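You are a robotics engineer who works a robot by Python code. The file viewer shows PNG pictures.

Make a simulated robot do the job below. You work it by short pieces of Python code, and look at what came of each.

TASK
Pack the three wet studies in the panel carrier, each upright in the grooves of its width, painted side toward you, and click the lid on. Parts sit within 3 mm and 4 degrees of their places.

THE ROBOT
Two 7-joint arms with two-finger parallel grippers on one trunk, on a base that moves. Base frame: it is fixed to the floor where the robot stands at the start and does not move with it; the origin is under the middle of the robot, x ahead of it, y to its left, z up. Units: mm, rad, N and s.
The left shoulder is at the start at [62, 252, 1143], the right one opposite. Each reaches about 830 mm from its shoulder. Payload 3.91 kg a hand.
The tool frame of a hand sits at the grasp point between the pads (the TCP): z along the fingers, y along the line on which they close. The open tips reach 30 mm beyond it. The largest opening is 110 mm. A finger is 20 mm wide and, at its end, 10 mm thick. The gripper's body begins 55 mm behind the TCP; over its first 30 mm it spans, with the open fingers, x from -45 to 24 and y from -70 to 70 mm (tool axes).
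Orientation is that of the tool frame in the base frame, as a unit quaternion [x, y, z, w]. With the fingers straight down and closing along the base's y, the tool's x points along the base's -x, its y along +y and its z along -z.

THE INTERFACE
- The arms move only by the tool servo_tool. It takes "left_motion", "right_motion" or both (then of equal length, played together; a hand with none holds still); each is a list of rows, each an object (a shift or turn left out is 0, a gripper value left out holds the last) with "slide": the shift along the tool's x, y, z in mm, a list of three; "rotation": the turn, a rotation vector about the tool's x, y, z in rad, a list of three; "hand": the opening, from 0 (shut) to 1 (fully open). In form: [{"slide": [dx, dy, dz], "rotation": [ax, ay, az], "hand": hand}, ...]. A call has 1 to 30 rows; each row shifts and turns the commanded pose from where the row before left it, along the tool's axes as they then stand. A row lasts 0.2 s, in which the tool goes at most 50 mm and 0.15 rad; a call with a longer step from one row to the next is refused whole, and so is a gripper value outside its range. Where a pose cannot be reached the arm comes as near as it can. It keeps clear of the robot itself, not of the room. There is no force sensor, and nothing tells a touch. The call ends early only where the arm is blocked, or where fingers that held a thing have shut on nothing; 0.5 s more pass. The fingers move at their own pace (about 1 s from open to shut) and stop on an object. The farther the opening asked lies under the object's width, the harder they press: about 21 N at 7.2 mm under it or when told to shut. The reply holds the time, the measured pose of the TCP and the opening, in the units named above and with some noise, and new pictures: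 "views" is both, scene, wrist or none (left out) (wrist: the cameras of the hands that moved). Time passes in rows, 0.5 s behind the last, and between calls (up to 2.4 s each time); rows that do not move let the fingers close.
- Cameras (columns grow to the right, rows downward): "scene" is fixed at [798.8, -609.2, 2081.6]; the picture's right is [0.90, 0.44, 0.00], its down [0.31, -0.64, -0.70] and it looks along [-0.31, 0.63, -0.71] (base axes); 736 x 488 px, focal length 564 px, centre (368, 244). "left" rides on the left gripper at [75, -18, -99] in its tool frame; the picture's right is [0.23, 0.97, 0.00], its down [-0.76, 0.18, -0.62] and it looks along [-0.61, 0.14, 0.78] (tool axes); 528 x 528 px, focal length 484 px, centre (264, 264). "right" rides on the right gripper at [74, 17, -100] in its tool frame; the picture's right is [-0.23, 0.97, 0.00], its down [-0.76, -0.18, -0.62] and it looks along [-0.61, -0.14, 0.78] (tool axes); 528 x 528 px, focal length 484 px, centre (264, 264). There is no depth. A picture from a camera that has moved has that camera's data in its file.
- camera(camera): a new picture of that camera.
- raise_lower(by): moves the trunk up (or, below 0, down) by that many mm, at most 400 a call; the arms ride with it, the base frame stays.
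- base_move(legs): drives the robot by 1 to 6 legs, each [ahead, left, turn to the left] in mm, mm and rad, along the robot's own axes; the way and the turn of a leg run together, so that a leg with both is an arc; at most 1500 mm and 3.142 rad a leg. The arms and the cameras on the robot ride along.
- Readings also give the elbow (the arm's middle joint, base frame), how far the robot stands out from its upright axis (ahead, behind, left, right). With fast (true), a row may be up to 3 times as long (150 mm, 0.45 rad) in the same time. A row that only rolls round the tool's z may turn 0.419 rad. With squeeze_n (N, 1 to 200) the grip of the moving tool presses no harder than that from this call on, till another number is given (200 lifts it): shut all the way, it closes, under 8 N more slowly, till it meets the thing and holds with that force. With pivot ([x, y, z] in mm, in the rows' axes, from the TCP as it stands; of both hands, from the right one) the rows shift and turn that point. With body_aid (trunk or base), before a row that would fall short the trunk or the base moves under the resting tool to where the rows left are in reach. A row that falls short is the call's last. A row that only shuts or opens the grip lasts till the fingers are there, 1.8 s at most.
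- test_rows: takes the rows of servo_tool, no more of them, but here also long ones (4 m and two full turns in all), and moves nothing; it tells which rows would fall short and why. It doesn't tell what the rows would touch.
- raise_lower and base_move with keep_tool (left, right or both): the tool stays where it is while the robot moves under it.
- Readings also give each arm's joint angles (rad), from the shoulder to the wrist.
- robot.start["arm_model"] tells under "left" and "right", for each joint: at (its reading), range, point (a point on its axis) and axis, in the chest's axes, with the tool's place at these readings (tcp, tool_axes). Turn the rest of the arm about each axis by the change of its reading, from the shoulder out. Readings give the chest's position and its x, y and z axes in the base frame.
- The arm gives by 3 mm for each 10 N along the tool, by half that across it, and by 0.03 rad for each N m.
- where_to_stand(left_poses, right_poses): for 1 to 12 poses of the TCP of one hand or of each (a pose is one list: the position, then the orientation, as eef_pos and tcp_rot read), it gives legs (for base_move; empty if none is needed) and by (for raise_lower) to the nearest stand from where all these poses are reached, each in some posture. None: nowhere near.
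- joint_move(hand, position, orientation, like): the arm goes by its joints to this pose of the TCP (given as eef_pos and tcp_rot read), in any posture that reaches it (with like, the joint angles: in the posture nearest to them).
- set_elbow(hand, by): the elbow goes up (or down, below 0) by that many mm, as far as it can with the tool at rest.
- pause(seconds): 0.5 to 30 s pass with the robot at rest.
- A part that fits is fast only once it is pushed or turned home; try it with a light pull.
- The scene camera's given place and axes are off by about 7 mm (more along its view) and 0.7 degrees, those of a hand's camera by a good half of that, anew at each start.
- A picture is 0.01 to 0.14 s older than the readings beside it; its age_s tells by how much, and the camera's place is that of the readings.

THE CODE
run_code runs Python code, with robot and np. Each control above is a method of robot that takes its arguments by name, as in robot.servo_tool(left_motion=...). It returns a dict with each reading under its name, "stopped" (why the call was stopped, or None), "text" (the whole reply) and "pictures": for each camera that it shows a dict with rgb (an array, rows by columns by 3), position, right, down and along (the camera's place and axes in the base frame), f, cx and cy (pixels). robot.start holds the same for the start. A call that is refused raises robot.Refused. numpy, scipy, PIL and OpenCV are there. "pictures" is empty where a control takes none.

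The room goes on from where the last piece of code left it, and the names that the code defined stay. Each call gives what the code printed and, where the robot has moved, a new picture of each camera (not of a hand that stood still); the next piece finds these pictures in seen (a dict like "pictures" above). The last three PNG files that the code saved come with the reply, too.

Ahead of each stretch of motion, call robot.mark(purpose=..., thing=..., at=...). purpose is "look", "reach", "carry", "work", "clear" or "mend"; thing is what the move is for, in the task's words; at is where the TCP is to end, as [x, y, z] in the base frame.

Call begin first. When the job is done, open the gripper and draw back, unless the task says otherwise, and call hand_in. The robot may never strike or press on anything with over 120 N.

Request:
begin()

```text
The code runs in /workdir/runs/start0.
t: 0.0
left_eef_pos: [297.5, 213.1, 1267.0]
left_tcp_rot: [-0.002, 1.0, 0.0, -0.001]
left_width: 109.9
left_joint angles: [0.11, 2.327, 1.203, 2.012, -0.611, 1.763, -2.005]
left_elbow: [156.9, 475.1, 1375.7]
right_eef_pos: [364.3, -30.5, 1204.3]
right_tcp_rot: [-0.001, 1.0, 0.0, 0.0]
right_width: 110.3
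right_joint angles: [2.332, 0.244, -1.114, 1.778, -1.134, 1.998, -1.44]
right_elbow: [370.8, -307.7, 1255.2]
trunk travel left (down, up): [-406.0, 108.0]
robot x, y, heading: [-0.3, -2.4, -0.002]
stands out: [446.0, 288.0, 548.0, 372.0]
chest position: [44.5, 0.4, 1152.4]
chest axes: [[0.8975, 0.0, -0.441], [0.0, 1.0, 0.0], [0.441, 0.0, 0.8975]]
at 0 s; pictures: scene, right, left
```

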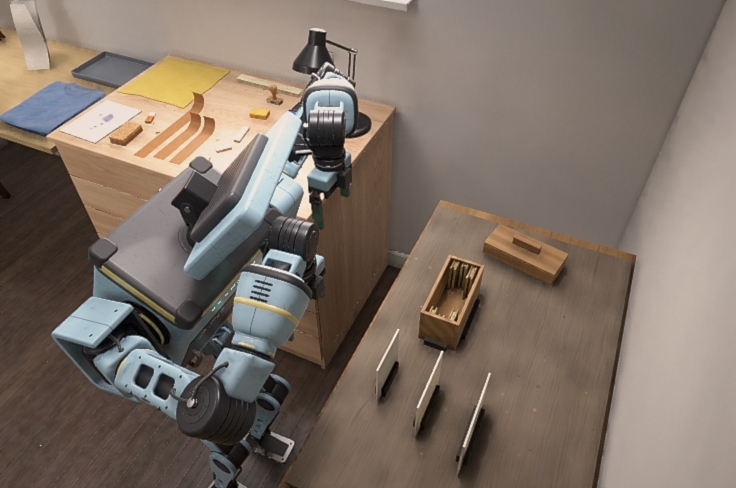

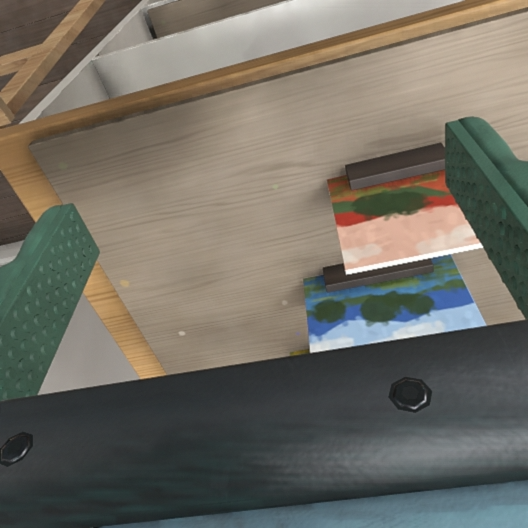

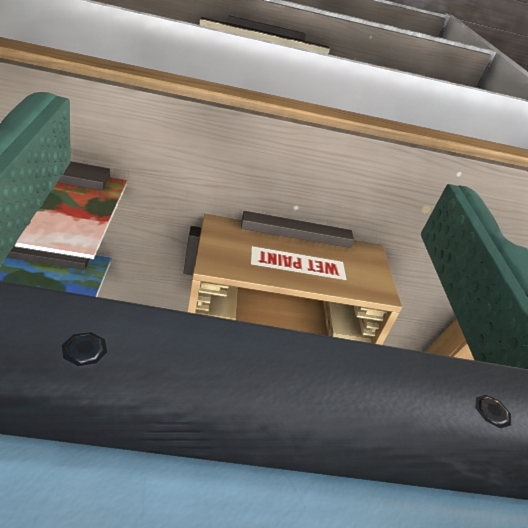

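```python
import cv2, json
from PIL import Image
from scipy.spatial.transform import Rotation as R
np.set_printoptions(precision=3,suppress=True,linewidth=150)
S=robot.start
print(S.keys())
print(S['text'])
for k,p in S['pictures'].items():
    print(k,{a:b for a,b in p.items() if a!='rgb'})
print(S['arm_model'])
def crop(p,box,s,name,grid=None):
    im=p['rgb'] if isinstance(p,dict) else p
    x0,y0,x1,y1=box
    c=np.ascontiguousarray(np.asarray(im).astype(np.uint8)[y0:y1,x0:x1])
    c=cv2.resize(c,None,fx=s,fy=s,interpolation=cv2.INTER_CUBIC)
    if grid:
        for x in range((x0+grid-1)//grid*grid,x1,grid):
            X=int((x-x0+.5)*s); cv2.line(c,(X,0),(X,8),(255,255,0),1); cv2.putText(c,str(x),(X-10,20),0,0.4,(255,255,0),1)
        for y in range((y0+grid-1)//grid*grid,y1,grid):
            Y=int((y-y0+.5)*s); cv2.line(c,(0,Y),(8,Y),(255,255,0),1); cv2.putText(c,str(y),(10,Y+4),0,0.4,(255,255,0),1)
    Image.fromarray(c).save(name)
P0=S['pictures']
crop(P0['scene'],(400,210,590,370),6,'a.png',10)
crop(P0['scene'],(350,310,520,488),6,'b.png',10)
crop(P0['left'],(170,190,430,370),4,'c.png',10)
```

```text
dict_keys(['stopped', 'text', 't', 'left_eef_pos', 'left_tcp_rot', 'left_width', 'left_joint angles', 'left_elbow', 'right_eef_pos', 'right_tcp_rot', 'right_width', 'right_joint angles', 'right_elbow', 'trunk travel left (down, up)', 'robot x, y, heading', 'stands out', 'chest position', 'chest axes', 'pictures', 'arm_model'])
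t: 0.0
left_eef_pos: [297.5, 213.1, 1267.0]
left_tcp_rot: [-0.002, 1.0, 0.0, -0.001]
left_width: 109.9
left_joint angles: [0.11, 2.327, 1.203, 2.012, -0.611, 1.763, -2.005]
left_elbow: [156.9, 475.1, 1375.7]
right_eef_pos: [364.3, -30.5, 1204.3]
right_tcp_rot: [-0.001, 1.0, 0.0, 0.0]
right_width: 110.3
right_joint angles: [2.332, 0.244, -1.114, 1.778, -1.134, 1.998, -1.44]
right_elbow: [370.8, -307.7, 1255.2]
trunk travel left (down, up): [-406.0, 108.0]
robot x, y, heading: [-0.3, -2.4, -0.002]
stands out: [446.0, 288.0, 548.0, 372.0]
chest position: [44.5, 0.4, 1152.4]
chest axes: [[0.8975, 0.0, -0.441], [0.0, 1.0, 0.0], [0.441, 0.0, 0.8975]]
scene {'position': array([ 798.8, -609.2, 2081.6]), 'right': array([0.896, 0.443, 0.   ]), 'down': array([ 0.315, -0.636, -0.704]), 'along': array([-0.312,  0.631, -0.71 ]), 'f': 563.8, 'cx': 368.0, 'cy': 244.0, 'age_s': 0.099}
right {'position': array([ 291.1,  -13.9, 1304.2]), 'right': array([0.227, 0.974, 0.001]), 'down': array([ 0.76 , -0.178,  0.625]), 'along': array([ 0.609, -0.141, -0.781]), 'f': 483.8, 'cx': 264.0, 'cy': 264.0, 'age_s': 0.087}
left {'position': array([ 222.8,  195.3, 1364.6]), 'right': array([-0.229,  0.973, -0.002]), 'down': array([0.76 , 0.18 , 0.624]), 'along': array([ 0.608,  0.142, -0.782]), 'f': 483.8, 'cx': 264.0, 'cy': 264.0, 'age_s': 0.08}
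{'left': {'at': [0.11083, 2.32652, 1.2034, 2.01289, -0.61034, 1.76226, -2.00503], 'range': [[-1.15192, 2.96706], [-0.40143, 2.56563], [-2.56563, 2.56563], [0.03491, 2.51327], [-2.86234, 2.86234], [-2.00713, 2.00713], [-3.00197, 3.00197]], 'point': [[20.0, 182.0, 0.0], [20.0, 252.0, 0.0], [12.4, 324.7, 68.1], [3.2, 475.0, 248.3], [33.0, 399.0, 310.8], [93.0, 213.2, 384.8], [117.3, 213.1, 335.5]], 'axis': [[0.0, -1.0, 0.0], [0.9939, 0.0, 0.1106], [0.0758, -0.7278, -0.6816], [0.9564, 0.2464, -0.1566], [-0.2873, 0.8899, -0.3544], [0.8136, 0.422, 0.4001], [-0.4417, 0.001, 0.8972]], 'slides': [False, False, False, False, False, False, False], 'tcp': [176.9, 213.0, 214.4], 'tool_axes': [[-0.8972, -0.0014, -0.4417], [-0.0009, 1.0, -0.0015], [0.4417, -0.001, -0.8972]]}, 'right': {'at': [2.33176, 0.24382, -1.11387, 1.77867, -1.13499, 1.99893, -1.44077], 'range': [[-1.15192, 2.96706], [-0.40143, 2.56563], [-2.56563, 2.56563], [0.03491, 2.51327], [-2.86234, 2.86234], [-2.00713, 2.00713], [-3.00197, 3.00197]], 'point': [[20.0, -182.0, 0.0], [20.0, -252.0, 0.0], [90.2, -276.1, 66.8], [249.5, -306.2, 236.8], [240.8, -219.3, 290.8], [180.4, -30.9, 357.8], [204.7, -30.8, 308.5]], 'axis': [[0.0, -1.0, 0.0], [0.6896, 0.0, -0.7242], [0.7028, -0.2415, 0.6692], [-0.696, -0.4281, 0.5765], [-0.2891, 0.902, 0.3207], [-0.8896, -0.1294, -0.438], [0.4416, 0.0003, -0.8972]], 'slides': [False, False, False, False, False, False, False], 'tcp': [264.3, -30.8, 187.4], 'tool_axes': [[-0.8972, 0.0003, -0.4416], [0.0001, 1.0, 0.0004], [0.4416, 0.0003, -0.8972]]}}
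at 0 s; pictures: a.png, b.png, c.png
```

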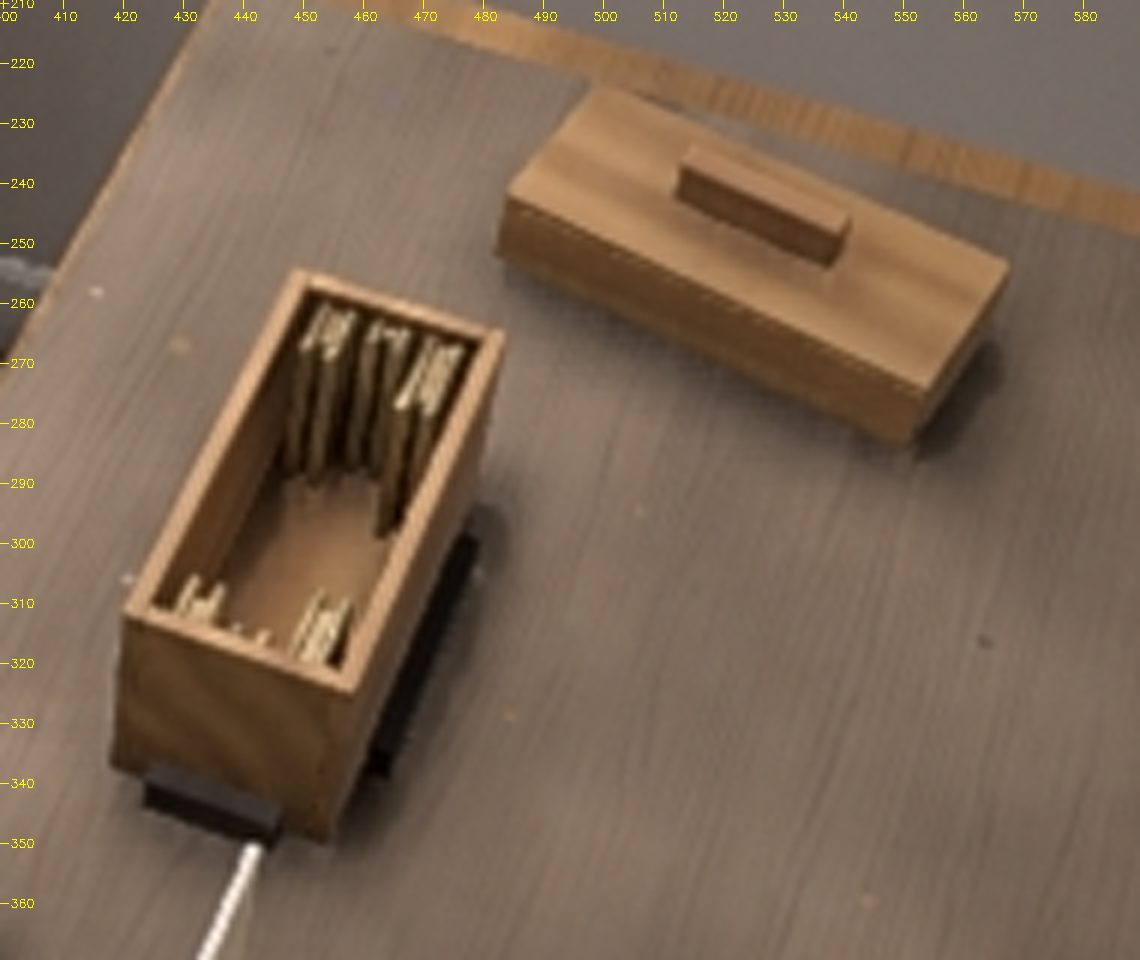

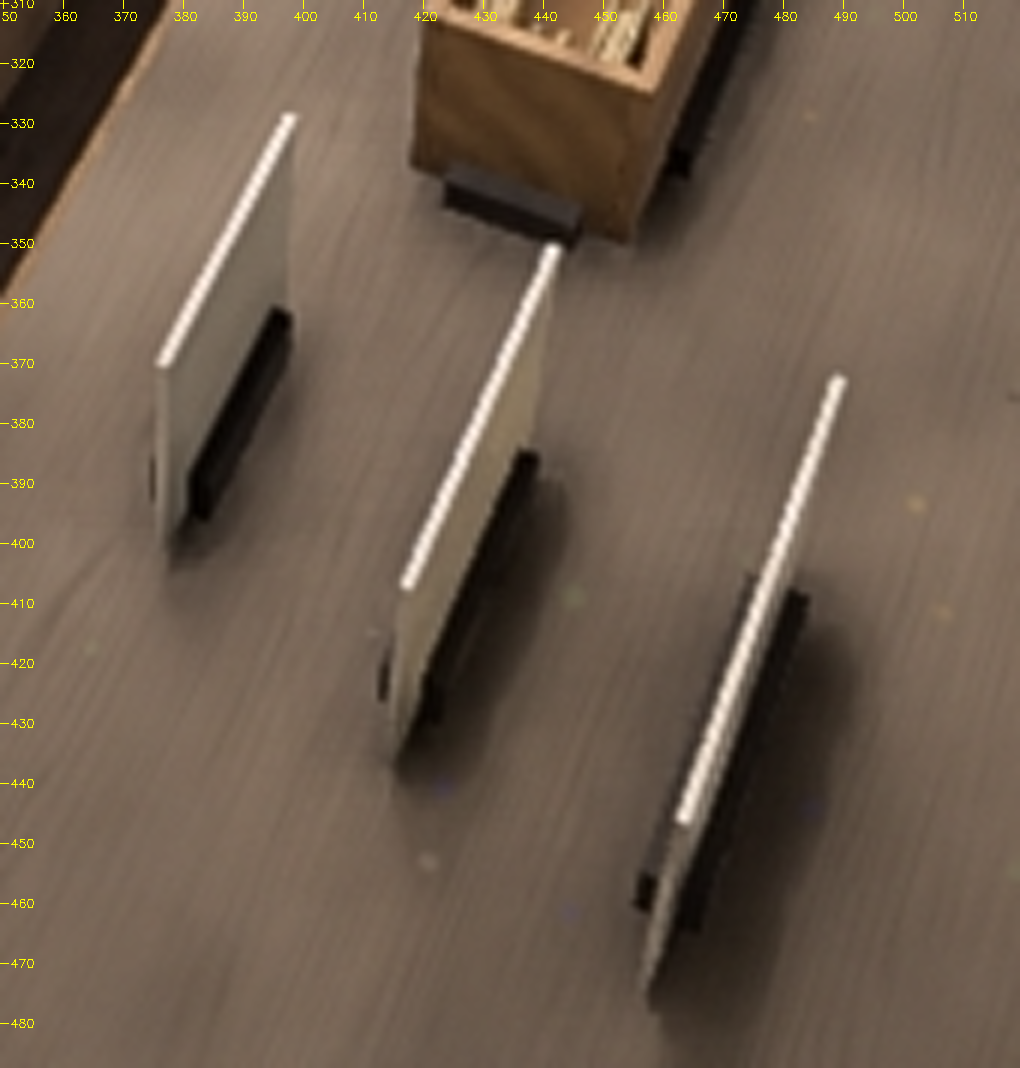

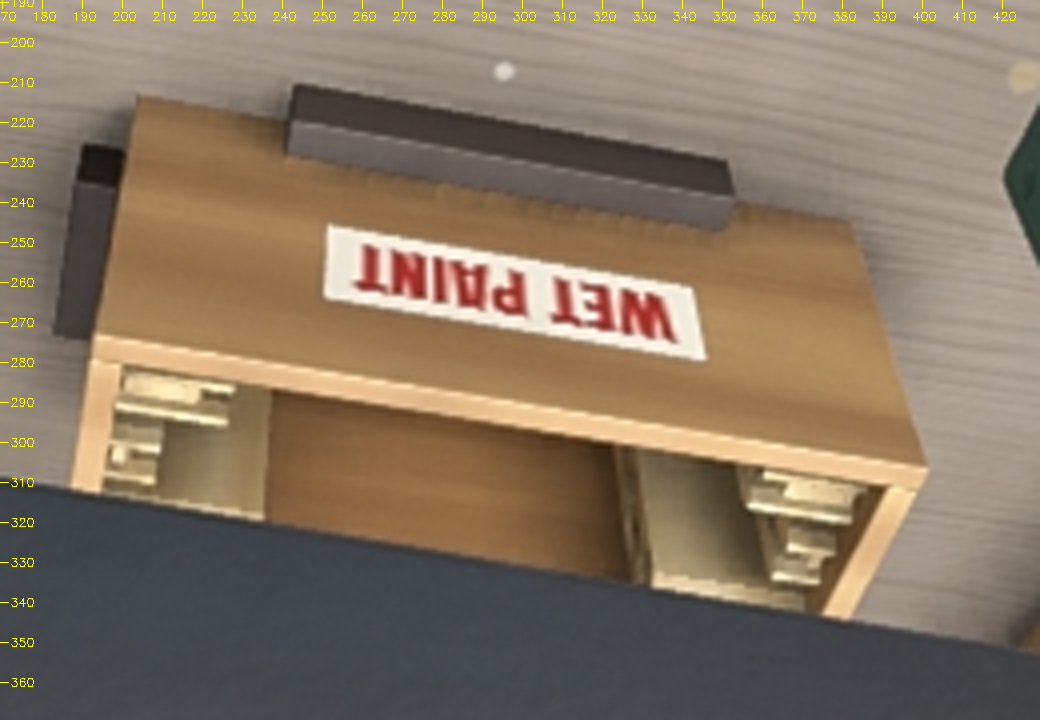

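```python
def ray(p,uv):
    d=np.array(p['along'])+np.array(p['right'])*(uv[0]-p['cx'])/p['f']+np.array(p['down'])*(uv[1]-p['cy'])/p['f']
    return np.array(p['position'],float),d/np.linalg.norm(d)
def tri(obs):
    A=np.zeros((3,3));b=np.zeros(3)
    for p,uv in obs:
        o,d=ray(p,uv);M=np.eye(3)-np.outer(d,d);A+=M;b+=M@o
    X=np.linalg.solve(A,b)
    return X,[round(float(np.linalg.norm(np.cross(X-ray(p,uv)[0],ray(p,uv)[1]))),1) for p,uv in obs]
def onz(p,uv,z):
    o,d=ray(p,uv);return o+d*(z-o[2])/d[2]
def proj(p,X):
    v=np.asarray(X,float)-p['position'];z=v@p['along']
    return np.stack([p['cx']+p['f']*(v@p['right'])/z,p['cy']+p['f']*(v@p['down'])/z],-1)
sc,L0,R0=P0['scene'],P0['left'],P0['right']
print(tri([(sc,(420.5,311)),(L0,(193.5,273.5))]))
print(tri([(sc,(449.3,254.7)),(L0,(402,307))]))
print(tri([(sc,(418.3,337.5)),(L0,(204.2,214))]))
crop(R0,(280,130,520,370),4,'a.png',10)
crop(L0,(0,150,150,310),6,'b.png',10)
crop(sc,(0,0,736,488),2,'c.png',50)
```

```text
(array([ 536.373,  199.775, 1000.936]), [3.9, 3.9])
(array([532.669, 416.674, 995.459]), [0.3, 0.3])
(array([537.399, 199.95 , 892.462]), [4.3, 4.3])
at 0 s; pictures: a.png, b.png, c.png
```

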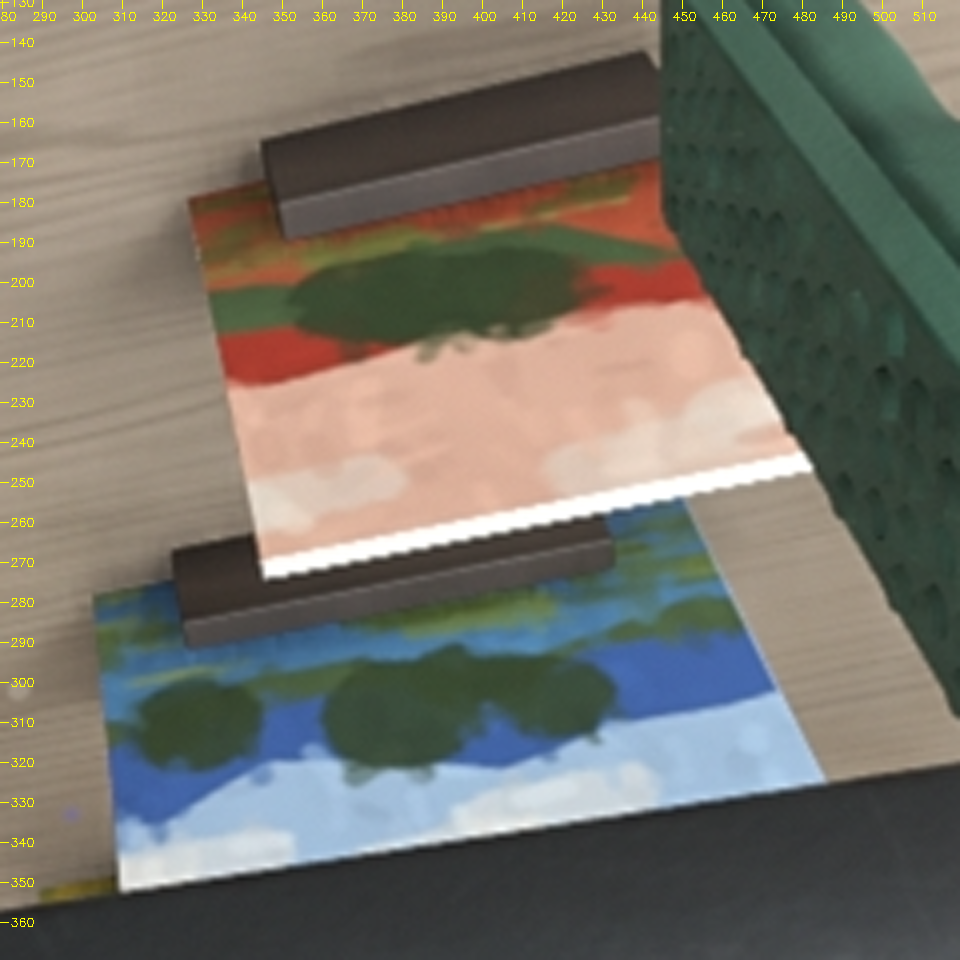

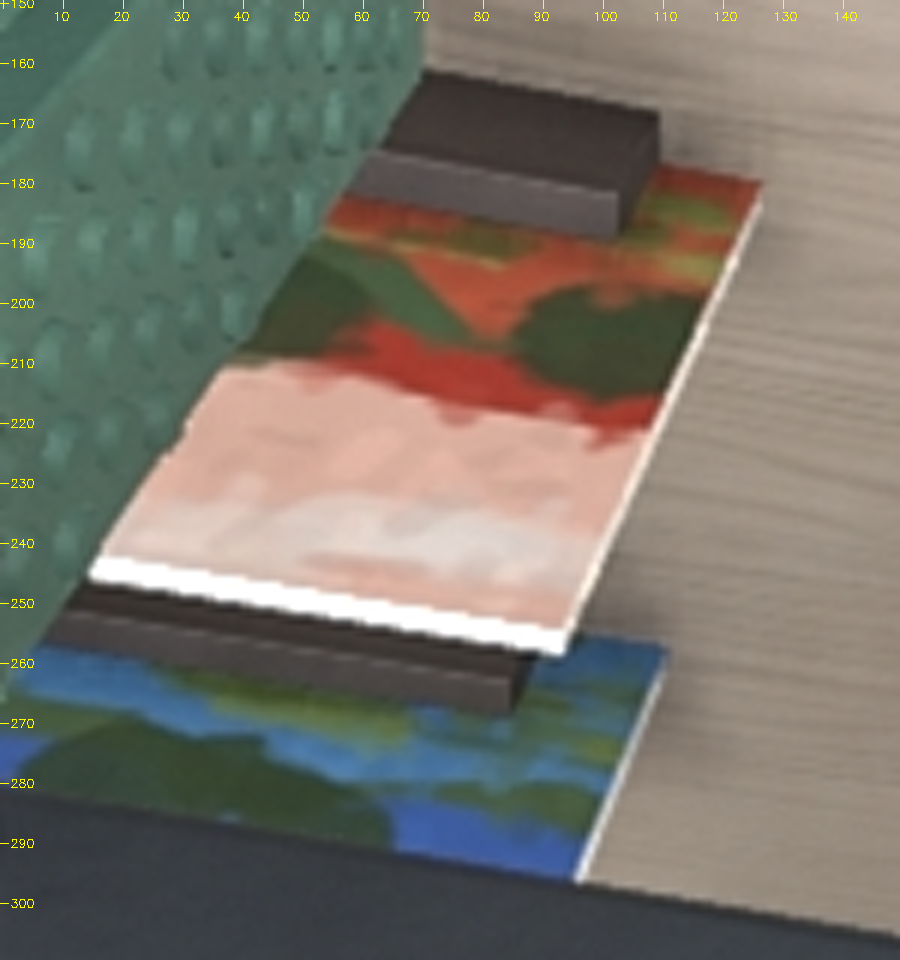

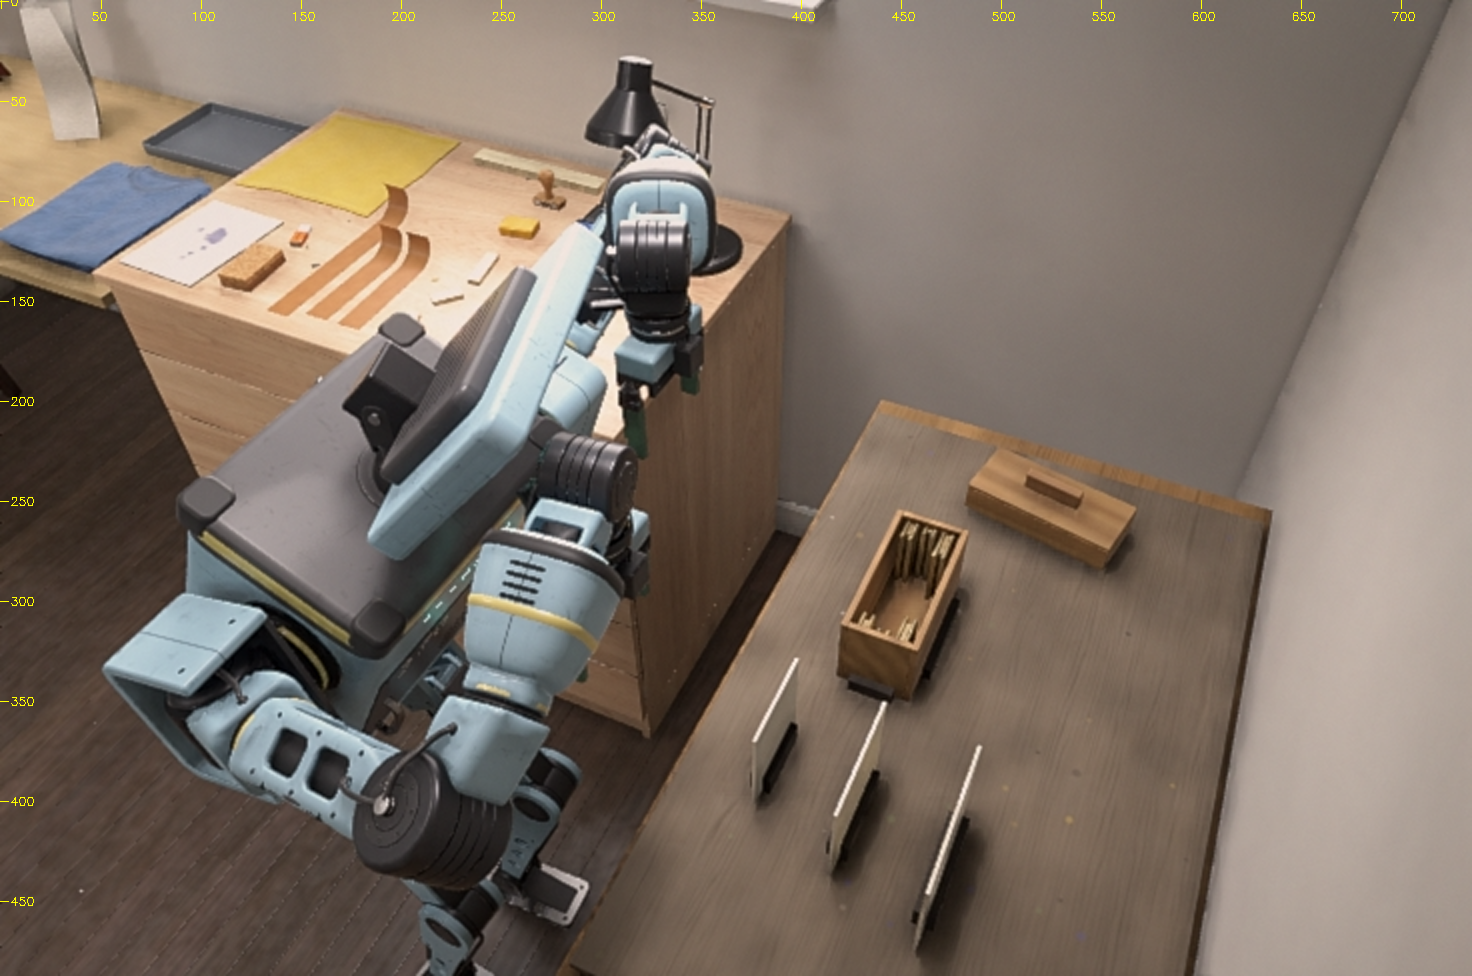

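```python
def b6(x,y): return (350+x/6,310+y/6)
def a6(x,y): return (400+x/6,210+y/6)
print('p1 top right', tri([(sc,b6(163,365)),(R0,(280+263/4,130+570/4))]))
print('p1 top left', tri([(sc,b6(291,116)),(L0,(565/6,150+643/6))]))
print('p1 bot right', tri([(sc,b6(160,550)),(R0,(280+188/4,130+200/4))]))
print('p2 bot right', tri([(sc,b6(385,760)),(R0,(280+93/4,130+595/4))]))
print('spot', tri([(sc,a6(96,292)),(L0,(459,174.5))]))
print('spot', tri([(sc,a6(180,345)),(L0,(426,209.5))]))
print('spot', tri([(sc,a6(127,578)),(L0,(296,208))]))
for z in (990,1000,1010):
    print(z)
    for a,b in (((163,365),(291,116)),((406,587),(554,245)),((683,823),(840,377))):
        A,B=onz(sc,b6(*a),z),onz(sc,b6(*b),z);print(A,B,(A+B)/2,np.linalg.norm(A-B),np.degrees(np.arctan2(-(B-A)[0],(B-A)[1])))
for uv in ((420.5,311),(459,325.3),(449.3,254.7),(484.2,265.2)): print(onz(sc,uv,998))
print('lid')
for uv in ((508,191),(925,391),(1009,263),(597,82)): print(onz(sc,a6(*uv),930))
for uv in ((497,255),(905,450)): print(onz(sc,a6(*uv),890))
for uv in ((680,163),(835,233),(850,215),(694,143)): print(onz(sc,a6(*uv),950))
print('table')
for uv in ((441,200),(636,256),(280,484),(598,487)): print(onz(sc,uv,890))
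```

```text
p1 top right (array([ 524.503,   -8.054, 1030.855]), [1.5, 1.5])
p1 top left (array([ 517.064,  110.616, 1025.347]), [3.7, 3.7])
p1 bot right (array([523.461,  -6.749, 895.483]), [0.4, 0.4])
p2 bot right (array([635.455, -49.83 , 900.746]), [0.1, 0.1])
spot (array([423.697, 464.039, 883.471]), [0.5, 0.5])
spot (array([473.706, 447.793, 885.033]), [0.9, 0.9])
spot (array([505.516, 300.548, 889.235]), [2.6, 2.6])
990
[513.37  13.74 990.  ] [509.617 138.348 990.   ] [511.494  76.044 990.   ] 124.66502831410071 1.725294047721338
[629.305 -29.567 990.   ] [624.568 127.755 990.   ] [626.936  49.094 990.   ] 157.39318437274122 1.7249109538489897
[745.959 -68.276 990.   ] [740.458 120.366 990.   ] [743.209  26.045 990.   ] 188.72167326881882 1.6704003831816028
1000
[ 515.985    8.033 1000.   ] [ 512.266  131.5   1000.   ] [ 514.126   69.766 1000.   ] 123.52298884621771 1.7252940477213734
[ 630.858  -34.877 1000.   ] [ 626.164  121.003 1000.   ] [ 628.511   43.063 1000.   ] 155.9513266925219 1.7249109538489982
[ 746.443  -73.231 1000.   ] [ 740.993  113.682 1000.   ] [ 743.718   20.226 1000.   ] 186.99281953788446 1.670400383181592
1010
[ 518.6      2.326 1010.   ] [ 514.915  124.652 1010.   ] [ 516.758   63.489 1010.   ] 122.38094937833483 1.7252940477214076
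[ 632.411  -40.187 1010.   ] [ 627.76   114.252 1010.   ] [ 630.085   37.033 1010.   ] 154.50946901230245 1.724910953849008
[ 746.927  -78.187 1010.   ] [ 741.527  106.999 1010.   ] [ 744.227   14.406 1010.   ] 185.26396580694964 1.670400383181585
[537.236 206.168 998.   ]
[635.396 207.1   998.   ]
[533.311 414.607 998.   ]
[628.32  419.323 998.   ]
lid
[590.108 572.537 930.   ]
[800.268 533.022 930.   ]
[816.827 631.135 930.   ]
[605.804 665.85  930.   ]
[591.881 568.67  890.   ]
[800.592 532.138 890.   ]
[661.363 606.545 950.   ]
[739.377 593.095 950.   ]
[742.719 607.928 950.   ]
[663.543 622.893 950.   ]
table
[396.81 734.59 890.  ]
[996.663 753.11  890.   ]
[ 423.097 -265.319  890.   ]
[1020.892   23.497  890.   ]
at 0 s; pictures: none, as the robot has not moved
```

```python
def Rdown(yaw_deg):
    a=np.radians(yaw_deg);x=np.array([np.cos(a),np.sin(a),0]);z=np.array([0,0,-1.]);return R.from_matrix(np.stack([x,np.cross(z,x),z],1))
def pose(p,yaw): return list(map(float,p))+list(map(float,Rdown(yaw).as_quat()))
print(onz(sc,(324,368),0),onz(sc,(388,265),0))
for z in (850,900,950,1000,1050): print(z,onz(sc,(395,108),z),onz(sc,(48,136),z))
pp=[(520,52,1030),(634,28,1030),(747,5,1030),(747,5,1190),(560,308,1030),(610,308,1170)]
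for yaw in (271.7,91.7):
    print(yaw, robot.where_to_stand(left_poses=[pose(p,yaw) for p in pp])['text'])
    print(yaw, robot.where_to_stand(left_poses=[pose(p,yaw) for p in pp]+[pose((702,605,962),170),pose((702,605,1100),170)])['text'])
    print(yaw,'R', robot.where_to_stand(right_poses=[pose(p,yaw) for p in pp])['text'])
    print(yaw,'R+L', robot.where_to_stand(right_poses=[pose(p,yaw) for p in pp],left_poses=[pose((702,605,962),170),pose((585,308,1070),271)])['text'])
crop(sc,(180,340,340,488),6,'a.png',10)
crop(L0,(150,0,528,130),3,'b.png',20)
```

```text
[ 45.007 490.605   0.   ] [  38.366 1153.941    0.   ]
850 [  10.889 1229.695  850.   ] [-1089.524   465.443   850.   ]
900 [  42.876 1155.04   900.   ] [-1012.863   421.815   900.   ]
950 [  74.864 1080.386  950.   ] [-936.201  378.187  950.   ]
1000 [ 106.851 1005.731 1000.   ] [-859.54   334.559 1000.   ]
1050 [ 138.838  931.076 1050.   ] [-782.878  290.931 1050.   ]
271.7 legs: [[75.0, -75.0, 0.0], [0.0, 0.0, -0.524]]
by: 0.0
271.7 legs: [[75.0, 150.0, 0.0], [0.0, 0.0, -1.047]]
by: 100.0
271.7 R legs: [[75.0, 150.0, 0.0], [0.0, 0.0, 0.524]]
by: 0.0
271.7 R+L legs: None
by: None
91.7 legs: [[75.0, -75.0, 0.0], [0.0, 0.0, -0.524]]
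by: 0.0
91.7 legs: [[75.0, 150.0, 0.0], [0.0, 0.0, -1.047]]
by: 100.0
91.7 R legs: [[75.0, 150.0, 0.0], [0.0, 0.0, 0.524]]
by: 0.0
91.7 R+L legs: None
by: None
at 0 s; pictures: scene, a.png, b.png
```

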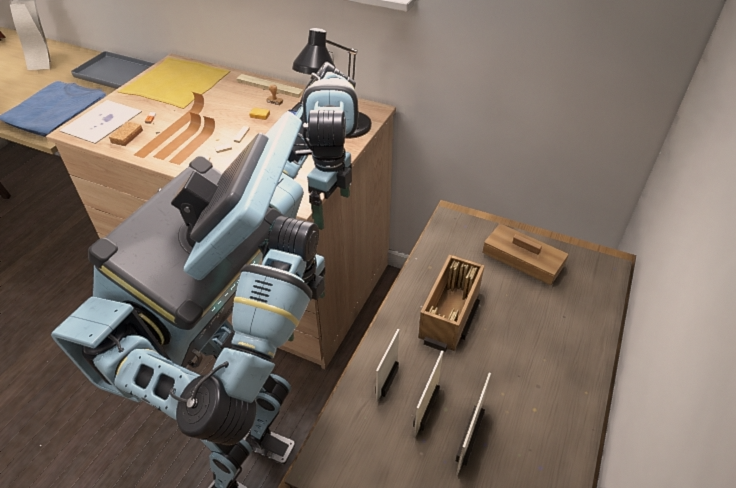

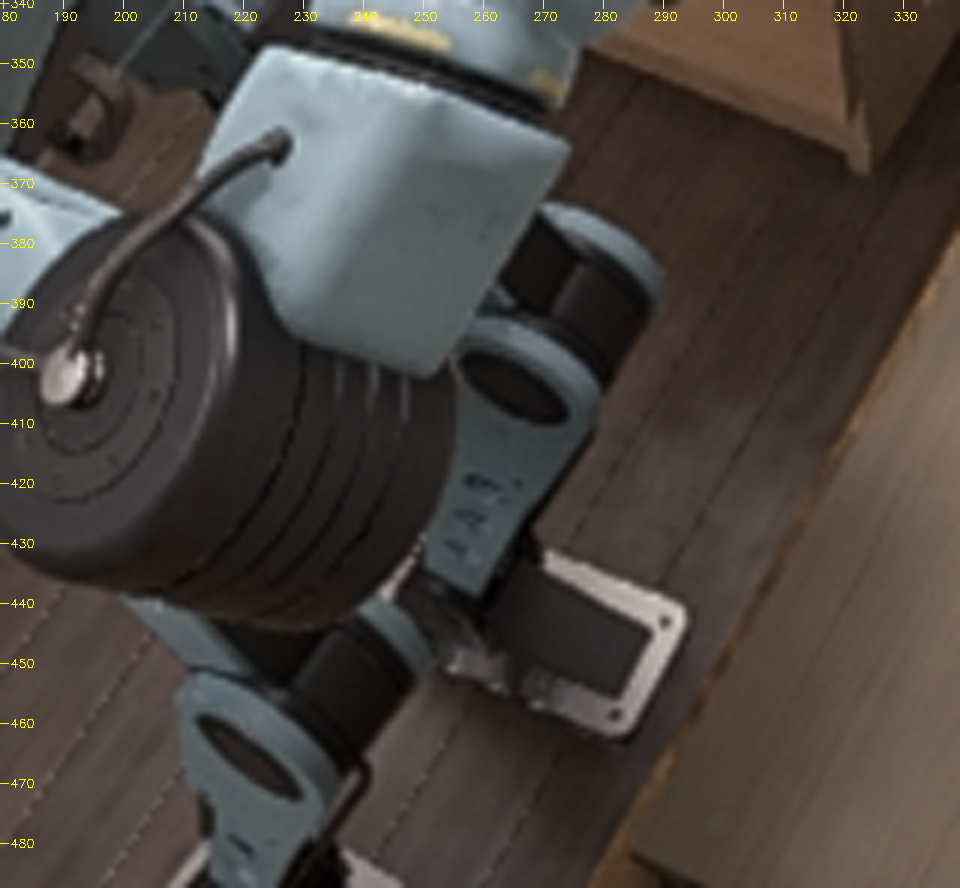

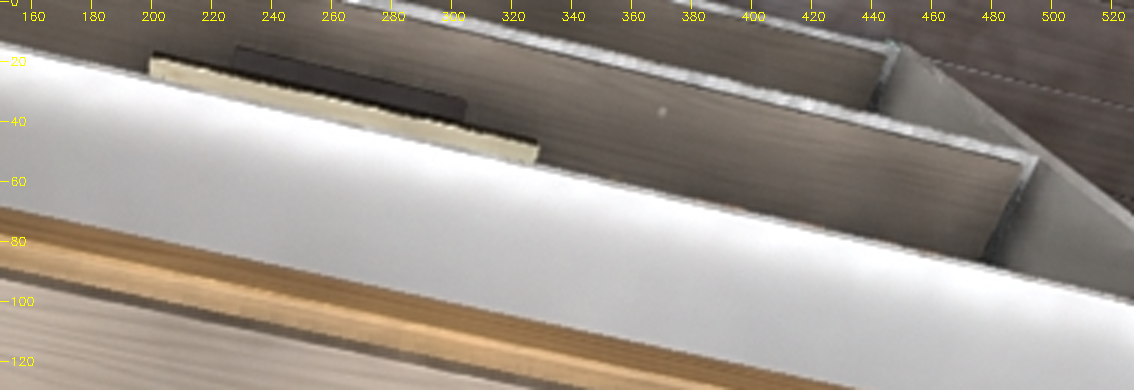

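```python
def ony(p,uv,y):
    o,d=ray(p,uv);return o+d*(y-o[1])/d[1]
def onx(p,uv,x):
    o,d=ray(p,uv);return o+d*(x-o[0])/d[0]
print('foot',onz(sc,(294,442),20),onz(sc,(284,462),20))
for y in (120,150,180): print('knee outer',ony(sc,(290,386),y))
for y in (30,50,70): print('knee inner',ony(sc,(280,407),y))
print('table edge L0',onz(L0,(150,68),888),onz(L0,(500,143),888),onz(R0,(40,125),888))
print('shelf',onx(L0,(495,52),430),onx(L0,(449,14),430),onx(L0,(200,20),440),onx(L0,(328,48),440))
from scipy.optimize import least_squares
AM=S['arm_model']
def fk(hand,q,cp,ca):
    m=AM[hand];T=np.eye(4);pts=[]
    for i in range(7):
        ax=np.array(m['axis'][i]);pt=np.array(m['point'][i]);pts.append((T@np.r_[pt,1])[:3])
        Rm=R.from_rotvec(ax/np.linalg.norm(ax)*(q[i]-m['at'][i])).as_matrix();A=np.eye(4);A[:3,:3]=Rm;A[:3,3]=pt-Rm@pt;T=T@A
    C=np.array(ca).T
    return cp+C@(T@np.r_[m['tcp'],1])[:3], C@T[:3,:3]@np.array(m['tool_axes']).T, [cp+C@p for p in pts]
def ik(hand,p,Rr,q0,cp,ca):
    lo,hi=np.array(AM[hand]['range']).T
    def f(q):
        a,b,_=fk(hand,q,cp,ca);return np.r_[(a-p),300*R.from_matrix(b@Rr.as_matrix().T).as_rotvec(),3*(q-q0)]
    r=least_squares(f,np.clip(q0,lo+.02,hi-.02),bounds=(lo+.01,hi-.01));return r.x,np.linalg.norm(r.fun[:6]),fk(hand,r.x,cp,ca)[2][3]
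for b in ((150,130),(160,160)):
    cp=np.array(S['chest position'])+[b[0],b[1],0];ca=S['chest axes'];print(b)
    for yaw in (271.7,91.7):
        q=np.array(AM['right']['at'])
        q,e,el=ik('right',np.array([520,80,1150]),Rdown((180+yaw)/2),q,cp,ca)
        for p in pp:
            q,e,el=ik('right',np.array(p),Rdown(yaw),q,cp,ca);print(yaw,p,q,round(e,1),el.round())
    q=np.array(AM['left']['at'])
    for p,yaw in (((702,605,1100),170),((702,605,962),170),((640,450,1100),130),((585,308,1070),91.7),((640,450,1100),180),((585,308,1070),271.7)):
        q,e,el=ik('left',np.array(p),Rdown(yaw),q,cp,ca);print('L',yaw,p,q,round(e,1),el.round())
```

```text
foot [110.602 144.161  20.   ] [118.174  61.115  20.   ]
knee outer [163.339 120.    502.976]
knee outer [137.196 150.    438.03 ]
knee outer [111.052 180.    373.084]
knee inner [188.236  30.    538.019]
knee inner [169.132  50.    489.722]
knee inner [150.028  70.    441.424]
table edge L0 [385.742 121.14  888.   ] [377.874 485.364 888.   ] [ 414.466 -248.366  888.   ]
shelf [430.    858.498  36.381] [ 430.     882.454 -440.61 ] [440.    128.518 428.528] [440.    368.762 395.34 ]
(150, 130)
271.7 (520, 52, 1030) [ 1.83   0.397 -1.109  2.157 -1.517  1.997 -2.992] 10.6 [ 526. -225. 1094.]
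271.7 (634, 28, 1030) [ 1.971  0.437 -1.265  1.995 -1.571  1.886 -2.992] 94.3 [ 526. -236. 1135.]
271.7 (747, 5, 1030) [ 2.533  0.395 -2.098  1.895 -1.571  1.115 -2.992] 165.6 [ 497. -226. 1284.]
271.7 (747, 5, 1190) [ 2.184  0.384 -1.122  1.676 -1.442  1.997 -2.992] 183.6 [ 525. -221. 1206.]
271.7 (560, 308, 1030) [ 2.097 -0.252 -1.411  1.409 -1.571  1.706 -2.992] 40.3 [ 526.  -10. 1170.]
271.7 (610, 308, 1170) [ 2.213 -0.281 -1.114  1.256 -1.57   1.954 -2.992] 87.5 [ 517.   -3. 1214.]
91.7 (520, 52, 1030) [ 2.159  0.5   -1.454  2.137 -1.376  1.659  0.052] 0.0 [ 516. -255. 1187.]
91.7 (634, 28, 1030) [ 2.143  0.5   -1.489  1.763 -1.445  1.685 -0.326] 0.0 [ 517. -255. 1181.]
91.7 (747, 5, 1030) [ 2.141  0.366 -1.521  1.249 -1.499  1.69  -0.711] 0.1 [ 532. -213. 1181.]
91.7 (747, 5, 1190) [ 2.387  0.233 -1.442  0.939 -1.401  1.943 -0.84 ] 0.0 [ 521. -170. 1263.]
91.7 (560, 308, 1030) [ 2.188 -0.293 -1.506  1.228 -1.432  1.639 -0.07 ] 0.0 [ 518.    3. 1195.]
91.7 (610, 308, 1170) [ 2.521 -0.391 -1.559  0.759 -1.123  1.761 -0.402] 6.5 [ 473.   33. 1284.]
L 170 (702, 605, 1100) [-0.907  2.122  1.706  1.304 -1.558  1.892 -2.992] 15.3 [ 407.  650. 1189.]
L 170 (702, 605, 962) [-1.089  2.061  1.559  1.386 -1.573  1.58  -2.992] 8.9 [ 396.  662. 1148.]
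L 130 (640, 450, 1100) [-1.105  2.205  2.008  1.849 -1.455  1.997 -2.992] 38.8 [ 432.  634. 1158.]
L 91.7 (585, 308, 1070) [-1.142  2.523  2.019  2.134 -1.383  1.997 -2.992] 72.5 [ 500.  553. 1149.]
L 180 (640, 450, 1100) [-1.093  2.2    1.99   1.749 -1.475  1.997 -2.311] 0.0 [ 430.  635. 1160.]
L 271.7 (585, 308, 1070) [-1.043  2.409  1.853  1.998 -1.38   1.846 -0.242] 0.1 [ 478.  583. 1171.]
(160, 160)
271.7 (520, 52, 1030) [ 1.818  0.487 -1.082  2.24  -1.479  1.997 -2.992] 11.7 [ 525. -224. 1094.]
271.7 (634, 28, 1030) [ 1.881  0.478 -1.142  2.058 -1.567  1.997 -2.992] 95.5 [ 529. -221. 1111.]
271.7 (747, 5, 1030) [ 2.747  0.327 -2.429  1.993 -1.572  0.788 -2.992] 166.2 [ 479. -180. 1338.]
271.7 (747, 5, 1190) [ 2.188  0.45  -1.123  1.734 -1.41   1.997 -2.992] 184.0 [ 528. -212. 1206.]
271.7 (560, 308, 1030) [ 2.068 -0.182 -1.383  1.505 -1.571  1.746 -2.992] 27.8 [ 544.   -2. 1162.]
271.7 (610, 308, 1170) [ 2.192 -0.227 -1.091  1.332 -1.549  1.997 -2.992] 73.3 [ 534.    9. 1209.]
91.7 (520, 52, 1030) [ 2.153  0.598 -1.439  2.22  -1.365  1.668  0.038] 0.0 [ 511. -254. 1184.]
91.7 (634, 28, 1030) [ 2.135  0.593 -1.476  1.843 -1.442  1.696 -0.339] 0.0 [ 513. -253. 1178.]
91.7 (747, 5, 1030) [ 2.134  0.46  -1.509  1.342 -1.502  1.699 -0.711] 0.0 [ 532. -213. 1179.]
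91.7 (747, 5, 1190) [ 2.381  0.334 -1.428  1.055 -1.394  1.955 -0.821] 0.0 [ 525. -173. 1260.]
91.7 (560, 308, 1030) [ 2.18  -0.191 -1.497  1.399 -1.43   1.64  -0.   ] 0.1 [ 539.    1. 1195.]
91.7 (610, 308, 1170) [ 2.408 -0.293 -1.352  0.946 -1.327  1.862 -0.285] 0.1 [ 508.   33. 1265.]
L 170 (702, 605, 1100) [-0.553  2.159  1.153  1.353 -1.29   1.695 -2.992] 0.3 [ 405.  674. 1244.]
L 170 (702, 605, 962) [-0.764  2.103  1.08   1.462 -1.374  1.408 -2.952] 0.0 [ 407.  686. 1196.]
L 130 (640, 450, 1100) [-1.103  2.246  2.009  1.85  -1.442  1.997 -2.992] 17.8 [ 452.  655. 1159.]
L 91.7 (585, 308, 1070) [-1.142  2.556  2.004  2.132 -1.391  1.962 -2.992] 55.9 [ 515.  574. 1148.]
L 180 (640, 450, 1100) [-1.098  2.242  2.     1.805 -1.451  1.997 -2.208] 0.0 [ 451.  656. 1160.]
L 271.7 (585, 308, 1070) [-1.034  2.485  1.845  2.008 -1.371  1.835 -0.155] 0.1 [ 502.  593. 1174.]
at 0 s; pictures: none, as the robot has not moved
```

```python
def avgpic(cam,n=4):
    ps=[robot.camera(camera=cam) for i in range(n)]
    p=dict(ps[0]['pictures'][cam]);
    p['rgb']=np.mean([q['pictures'][cam]['rgb'].astype(np.float32) for q in ps],0)
    for k in ('position','right','down','along'): p[k]=np.mean([q['pictures'][cam][k] for q in ps],0)
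    p['reads']=[{a:b for a,b in q.items() if a!='pictures'} for q in ps]
    return p
V={}
V['L0']=avgpic('left');V['R0']=avgpic('right');V['S0']=avgpic('scene')
print(V['L0']['reads'][0]); print(V['L0']['reads'][1]['text']);print(repr(V['L0']['along'].tolist()))
robot.mark(purpose='reach',thing='wet studies and panel carrier',at=[524,170,1204])
r=robot.base_move(legs=[[160,200,0]]);print(r['text'])
```

```text
{'stopped': None, 'text': 'taken', 'taken': ''}
taken
[0.6075, 0.1416, -0.7816]
t: 8.2
left_eef_pos: [426.3, 377.8, 1266.1]
left_tcp_rot: [-0.002, 1.0, 0.0, -0.001]
left_width: 109.9
left_joint angles: [0.11, 2.327, 1.203, 2.012, -0.611, 1.763, -2.005]
left_elbow: [285.3, 638.3, 1369.8]
right_eef_pos: [491.2, 134.6, 1203.0]
right_tcp_rot: [-0.001, 1.0, 0.0, 0.0]
right_width: 110.3
right_joint angles: [2.332, 0.244, -1.114, 1.778, -1.134, 1.998, -1.44]
right_elbow: [500.7, -140.3, 1253.4]
trunk travel left (down, up): [-406.0, 108.0]
robot x, y, heading: [128.1, 163.8, 0.002]
stands out: [447.0, 288.0, 549.0, 370.0]
chest position: [172.4, 164.5, 1151.4]
chest axes: [[0.8971, 0.0005, -0.4418], [-0.001, 1.0, -0.0008], [0.4418, 0.0012, 0.8971]]
stopped in leg 1: the robot was blocked; the commanded pose is now the measured one
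at 8 s; pictures: scene, right, left
```

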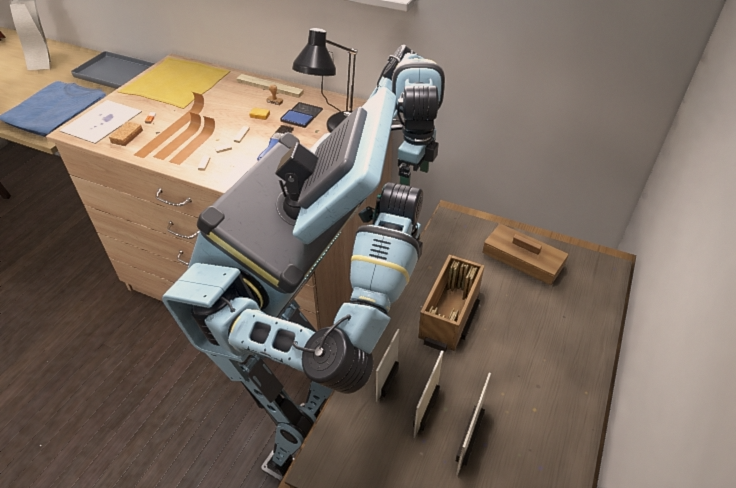

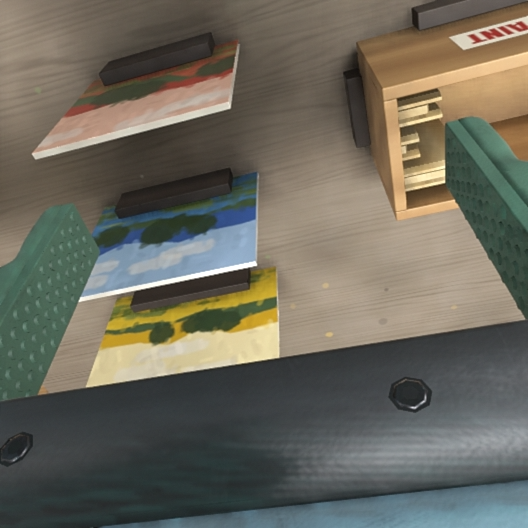

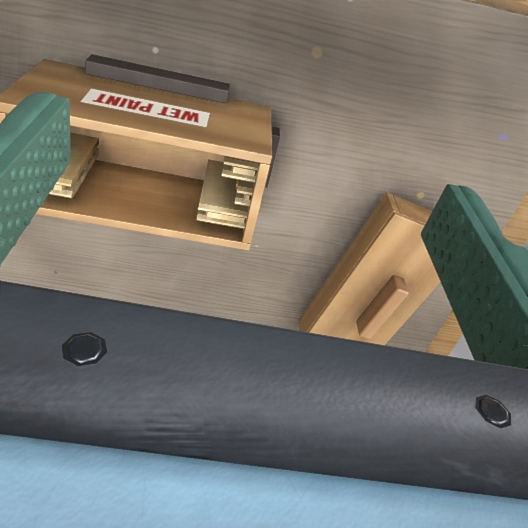

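```python
last=r
V['L1']=avgpic('left');V['R1']=avgpic('right');V['S1']=avgpic('scene')
crop(V['S1'],(120,150,400,488),4,'a.png',20)
d=np.abs(V['S1']['rgb']-V['S0']['rgb']).clip(0,60)*4
crop(d,(0,0,736,488),2,'b.png')
print(robot.where_to_stand(right_poses=[pose(p,91.7) for p in pp+[(610,308,1190)]])['text'])
for yaw in (170,350):
    print(robot.where_to_stand(left_poses=[pose((702,605,962),yaw),pose((702,605,1080),yaw),pose((585,308,1070),271)])['text'])
cp=np.array(r['chest position']);ca=r['chest axes']
q=np.array(AM['right']['at'])
q,e,el=ik('right',np.array([520,80,1150]),Rdown(135),q,cp,ca)
for p in pp+[(610,308,1190),(585,308,1190)]:
    q,e,el=ik('right',np.array(p),Rdown(91.7),q,cp,ca);print(p,q,round(e,1),el.round())
q=np.array(AM['left']['at'])
for p,yaw in (((702,605,1100),170),((702,605,962),170),((640,450,1100),220),((585,308,1070),271.7),((702,605,1100),350),((702,605,962),350)):
    q,e,el=ik('left',np.array(p),Rdown(yaw),q,cp,ca);print('L',yaw,p,q,round(e,1),el.round())
```

```text
legs: [[-75.0, -75.0, 0.0], [0.0, 0.0, 1.047]]
by: 100.0
legs: []
by: 0.0
legs: []
by: 0.0
(520, 52, 1030) [ 2.122  0.6   -1.42   2.12  -1.398  1.703 -0.063] 0.0 [ 480. -251. 1175.]
(634, 28, 1030) [ 2.114  0.561 -1.455  1.715 -1.474  1.719 -0.435] 0.0 [ 487. -239. 1172.]
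(747, 5, 1030) [ 2.125  0.389 -1.492  1.154 -1.535  1.711 -0.828] 0.1 [ 508. -186. 1176.]
(747, 5, 1190) [ 2.379  0.235 -1.433  0.811 -1.463  1.961 -0.978] 0.1 [ 500. -136. 1260.]
(560, 308, 1030) [ 2.157 -0.191 -1.478  1.296 -1.467  1.669 -0.101] 0.1 [ 509.    6. 1187.]
(610, 308, 1170) [ 2.404 -0.338 -1.352  0.768 -1.38   1.882 -0.424] 0.1 [ 471.   51. 1260.]
(610, 308, 1190) [ 2.447 -0.37  -1.338  0.681 -1.372  1.914 -0.468] 0.0 [ 462.   60. 1271.]
(585, 308, 1190) [ 2.437 -0.312 -1.317  0.86  -1.342  1.908 -0.338] 0.0 [ 470.   43. 1272.]
L 170 (702, 605, 1100) [-0.888  2.227  1.669  1.216 -1.541  1.873 -2.992] 6.5 [ 410.  662. 1196.]
L 170 (702, 605, 962) [-1.118  2.167  1.609  1.303 -1.583  1.603 -2.989] 0.0 [ 402.  675. 1142.]
L 220 (640, 450, 1100) [-0.842  2.279  1.635  1.668 -1.364  1.821 -1.607] 0.1 [ 420.  650. 1208.]
L 271.7 (585, 308, 1070) [-0.81   2.508  1.554  1.881 -1.288  1.651 -0.285] 0.1 [ 463.  590. 1227.]
L 350 (702, 605, 1100) [-0.752  2.24   1.43   1.182 -1.419  1.788  0.106] 0.0 [ 406.  659. 1219.]
L 350 (702, 605, 962) [-0.97   2.174  1.37   1.302 -1.471  1.513  0.148] 0.0 [ 402.  674. 1167.]
at 8 s; pictures: scene, a.png, b.png
```

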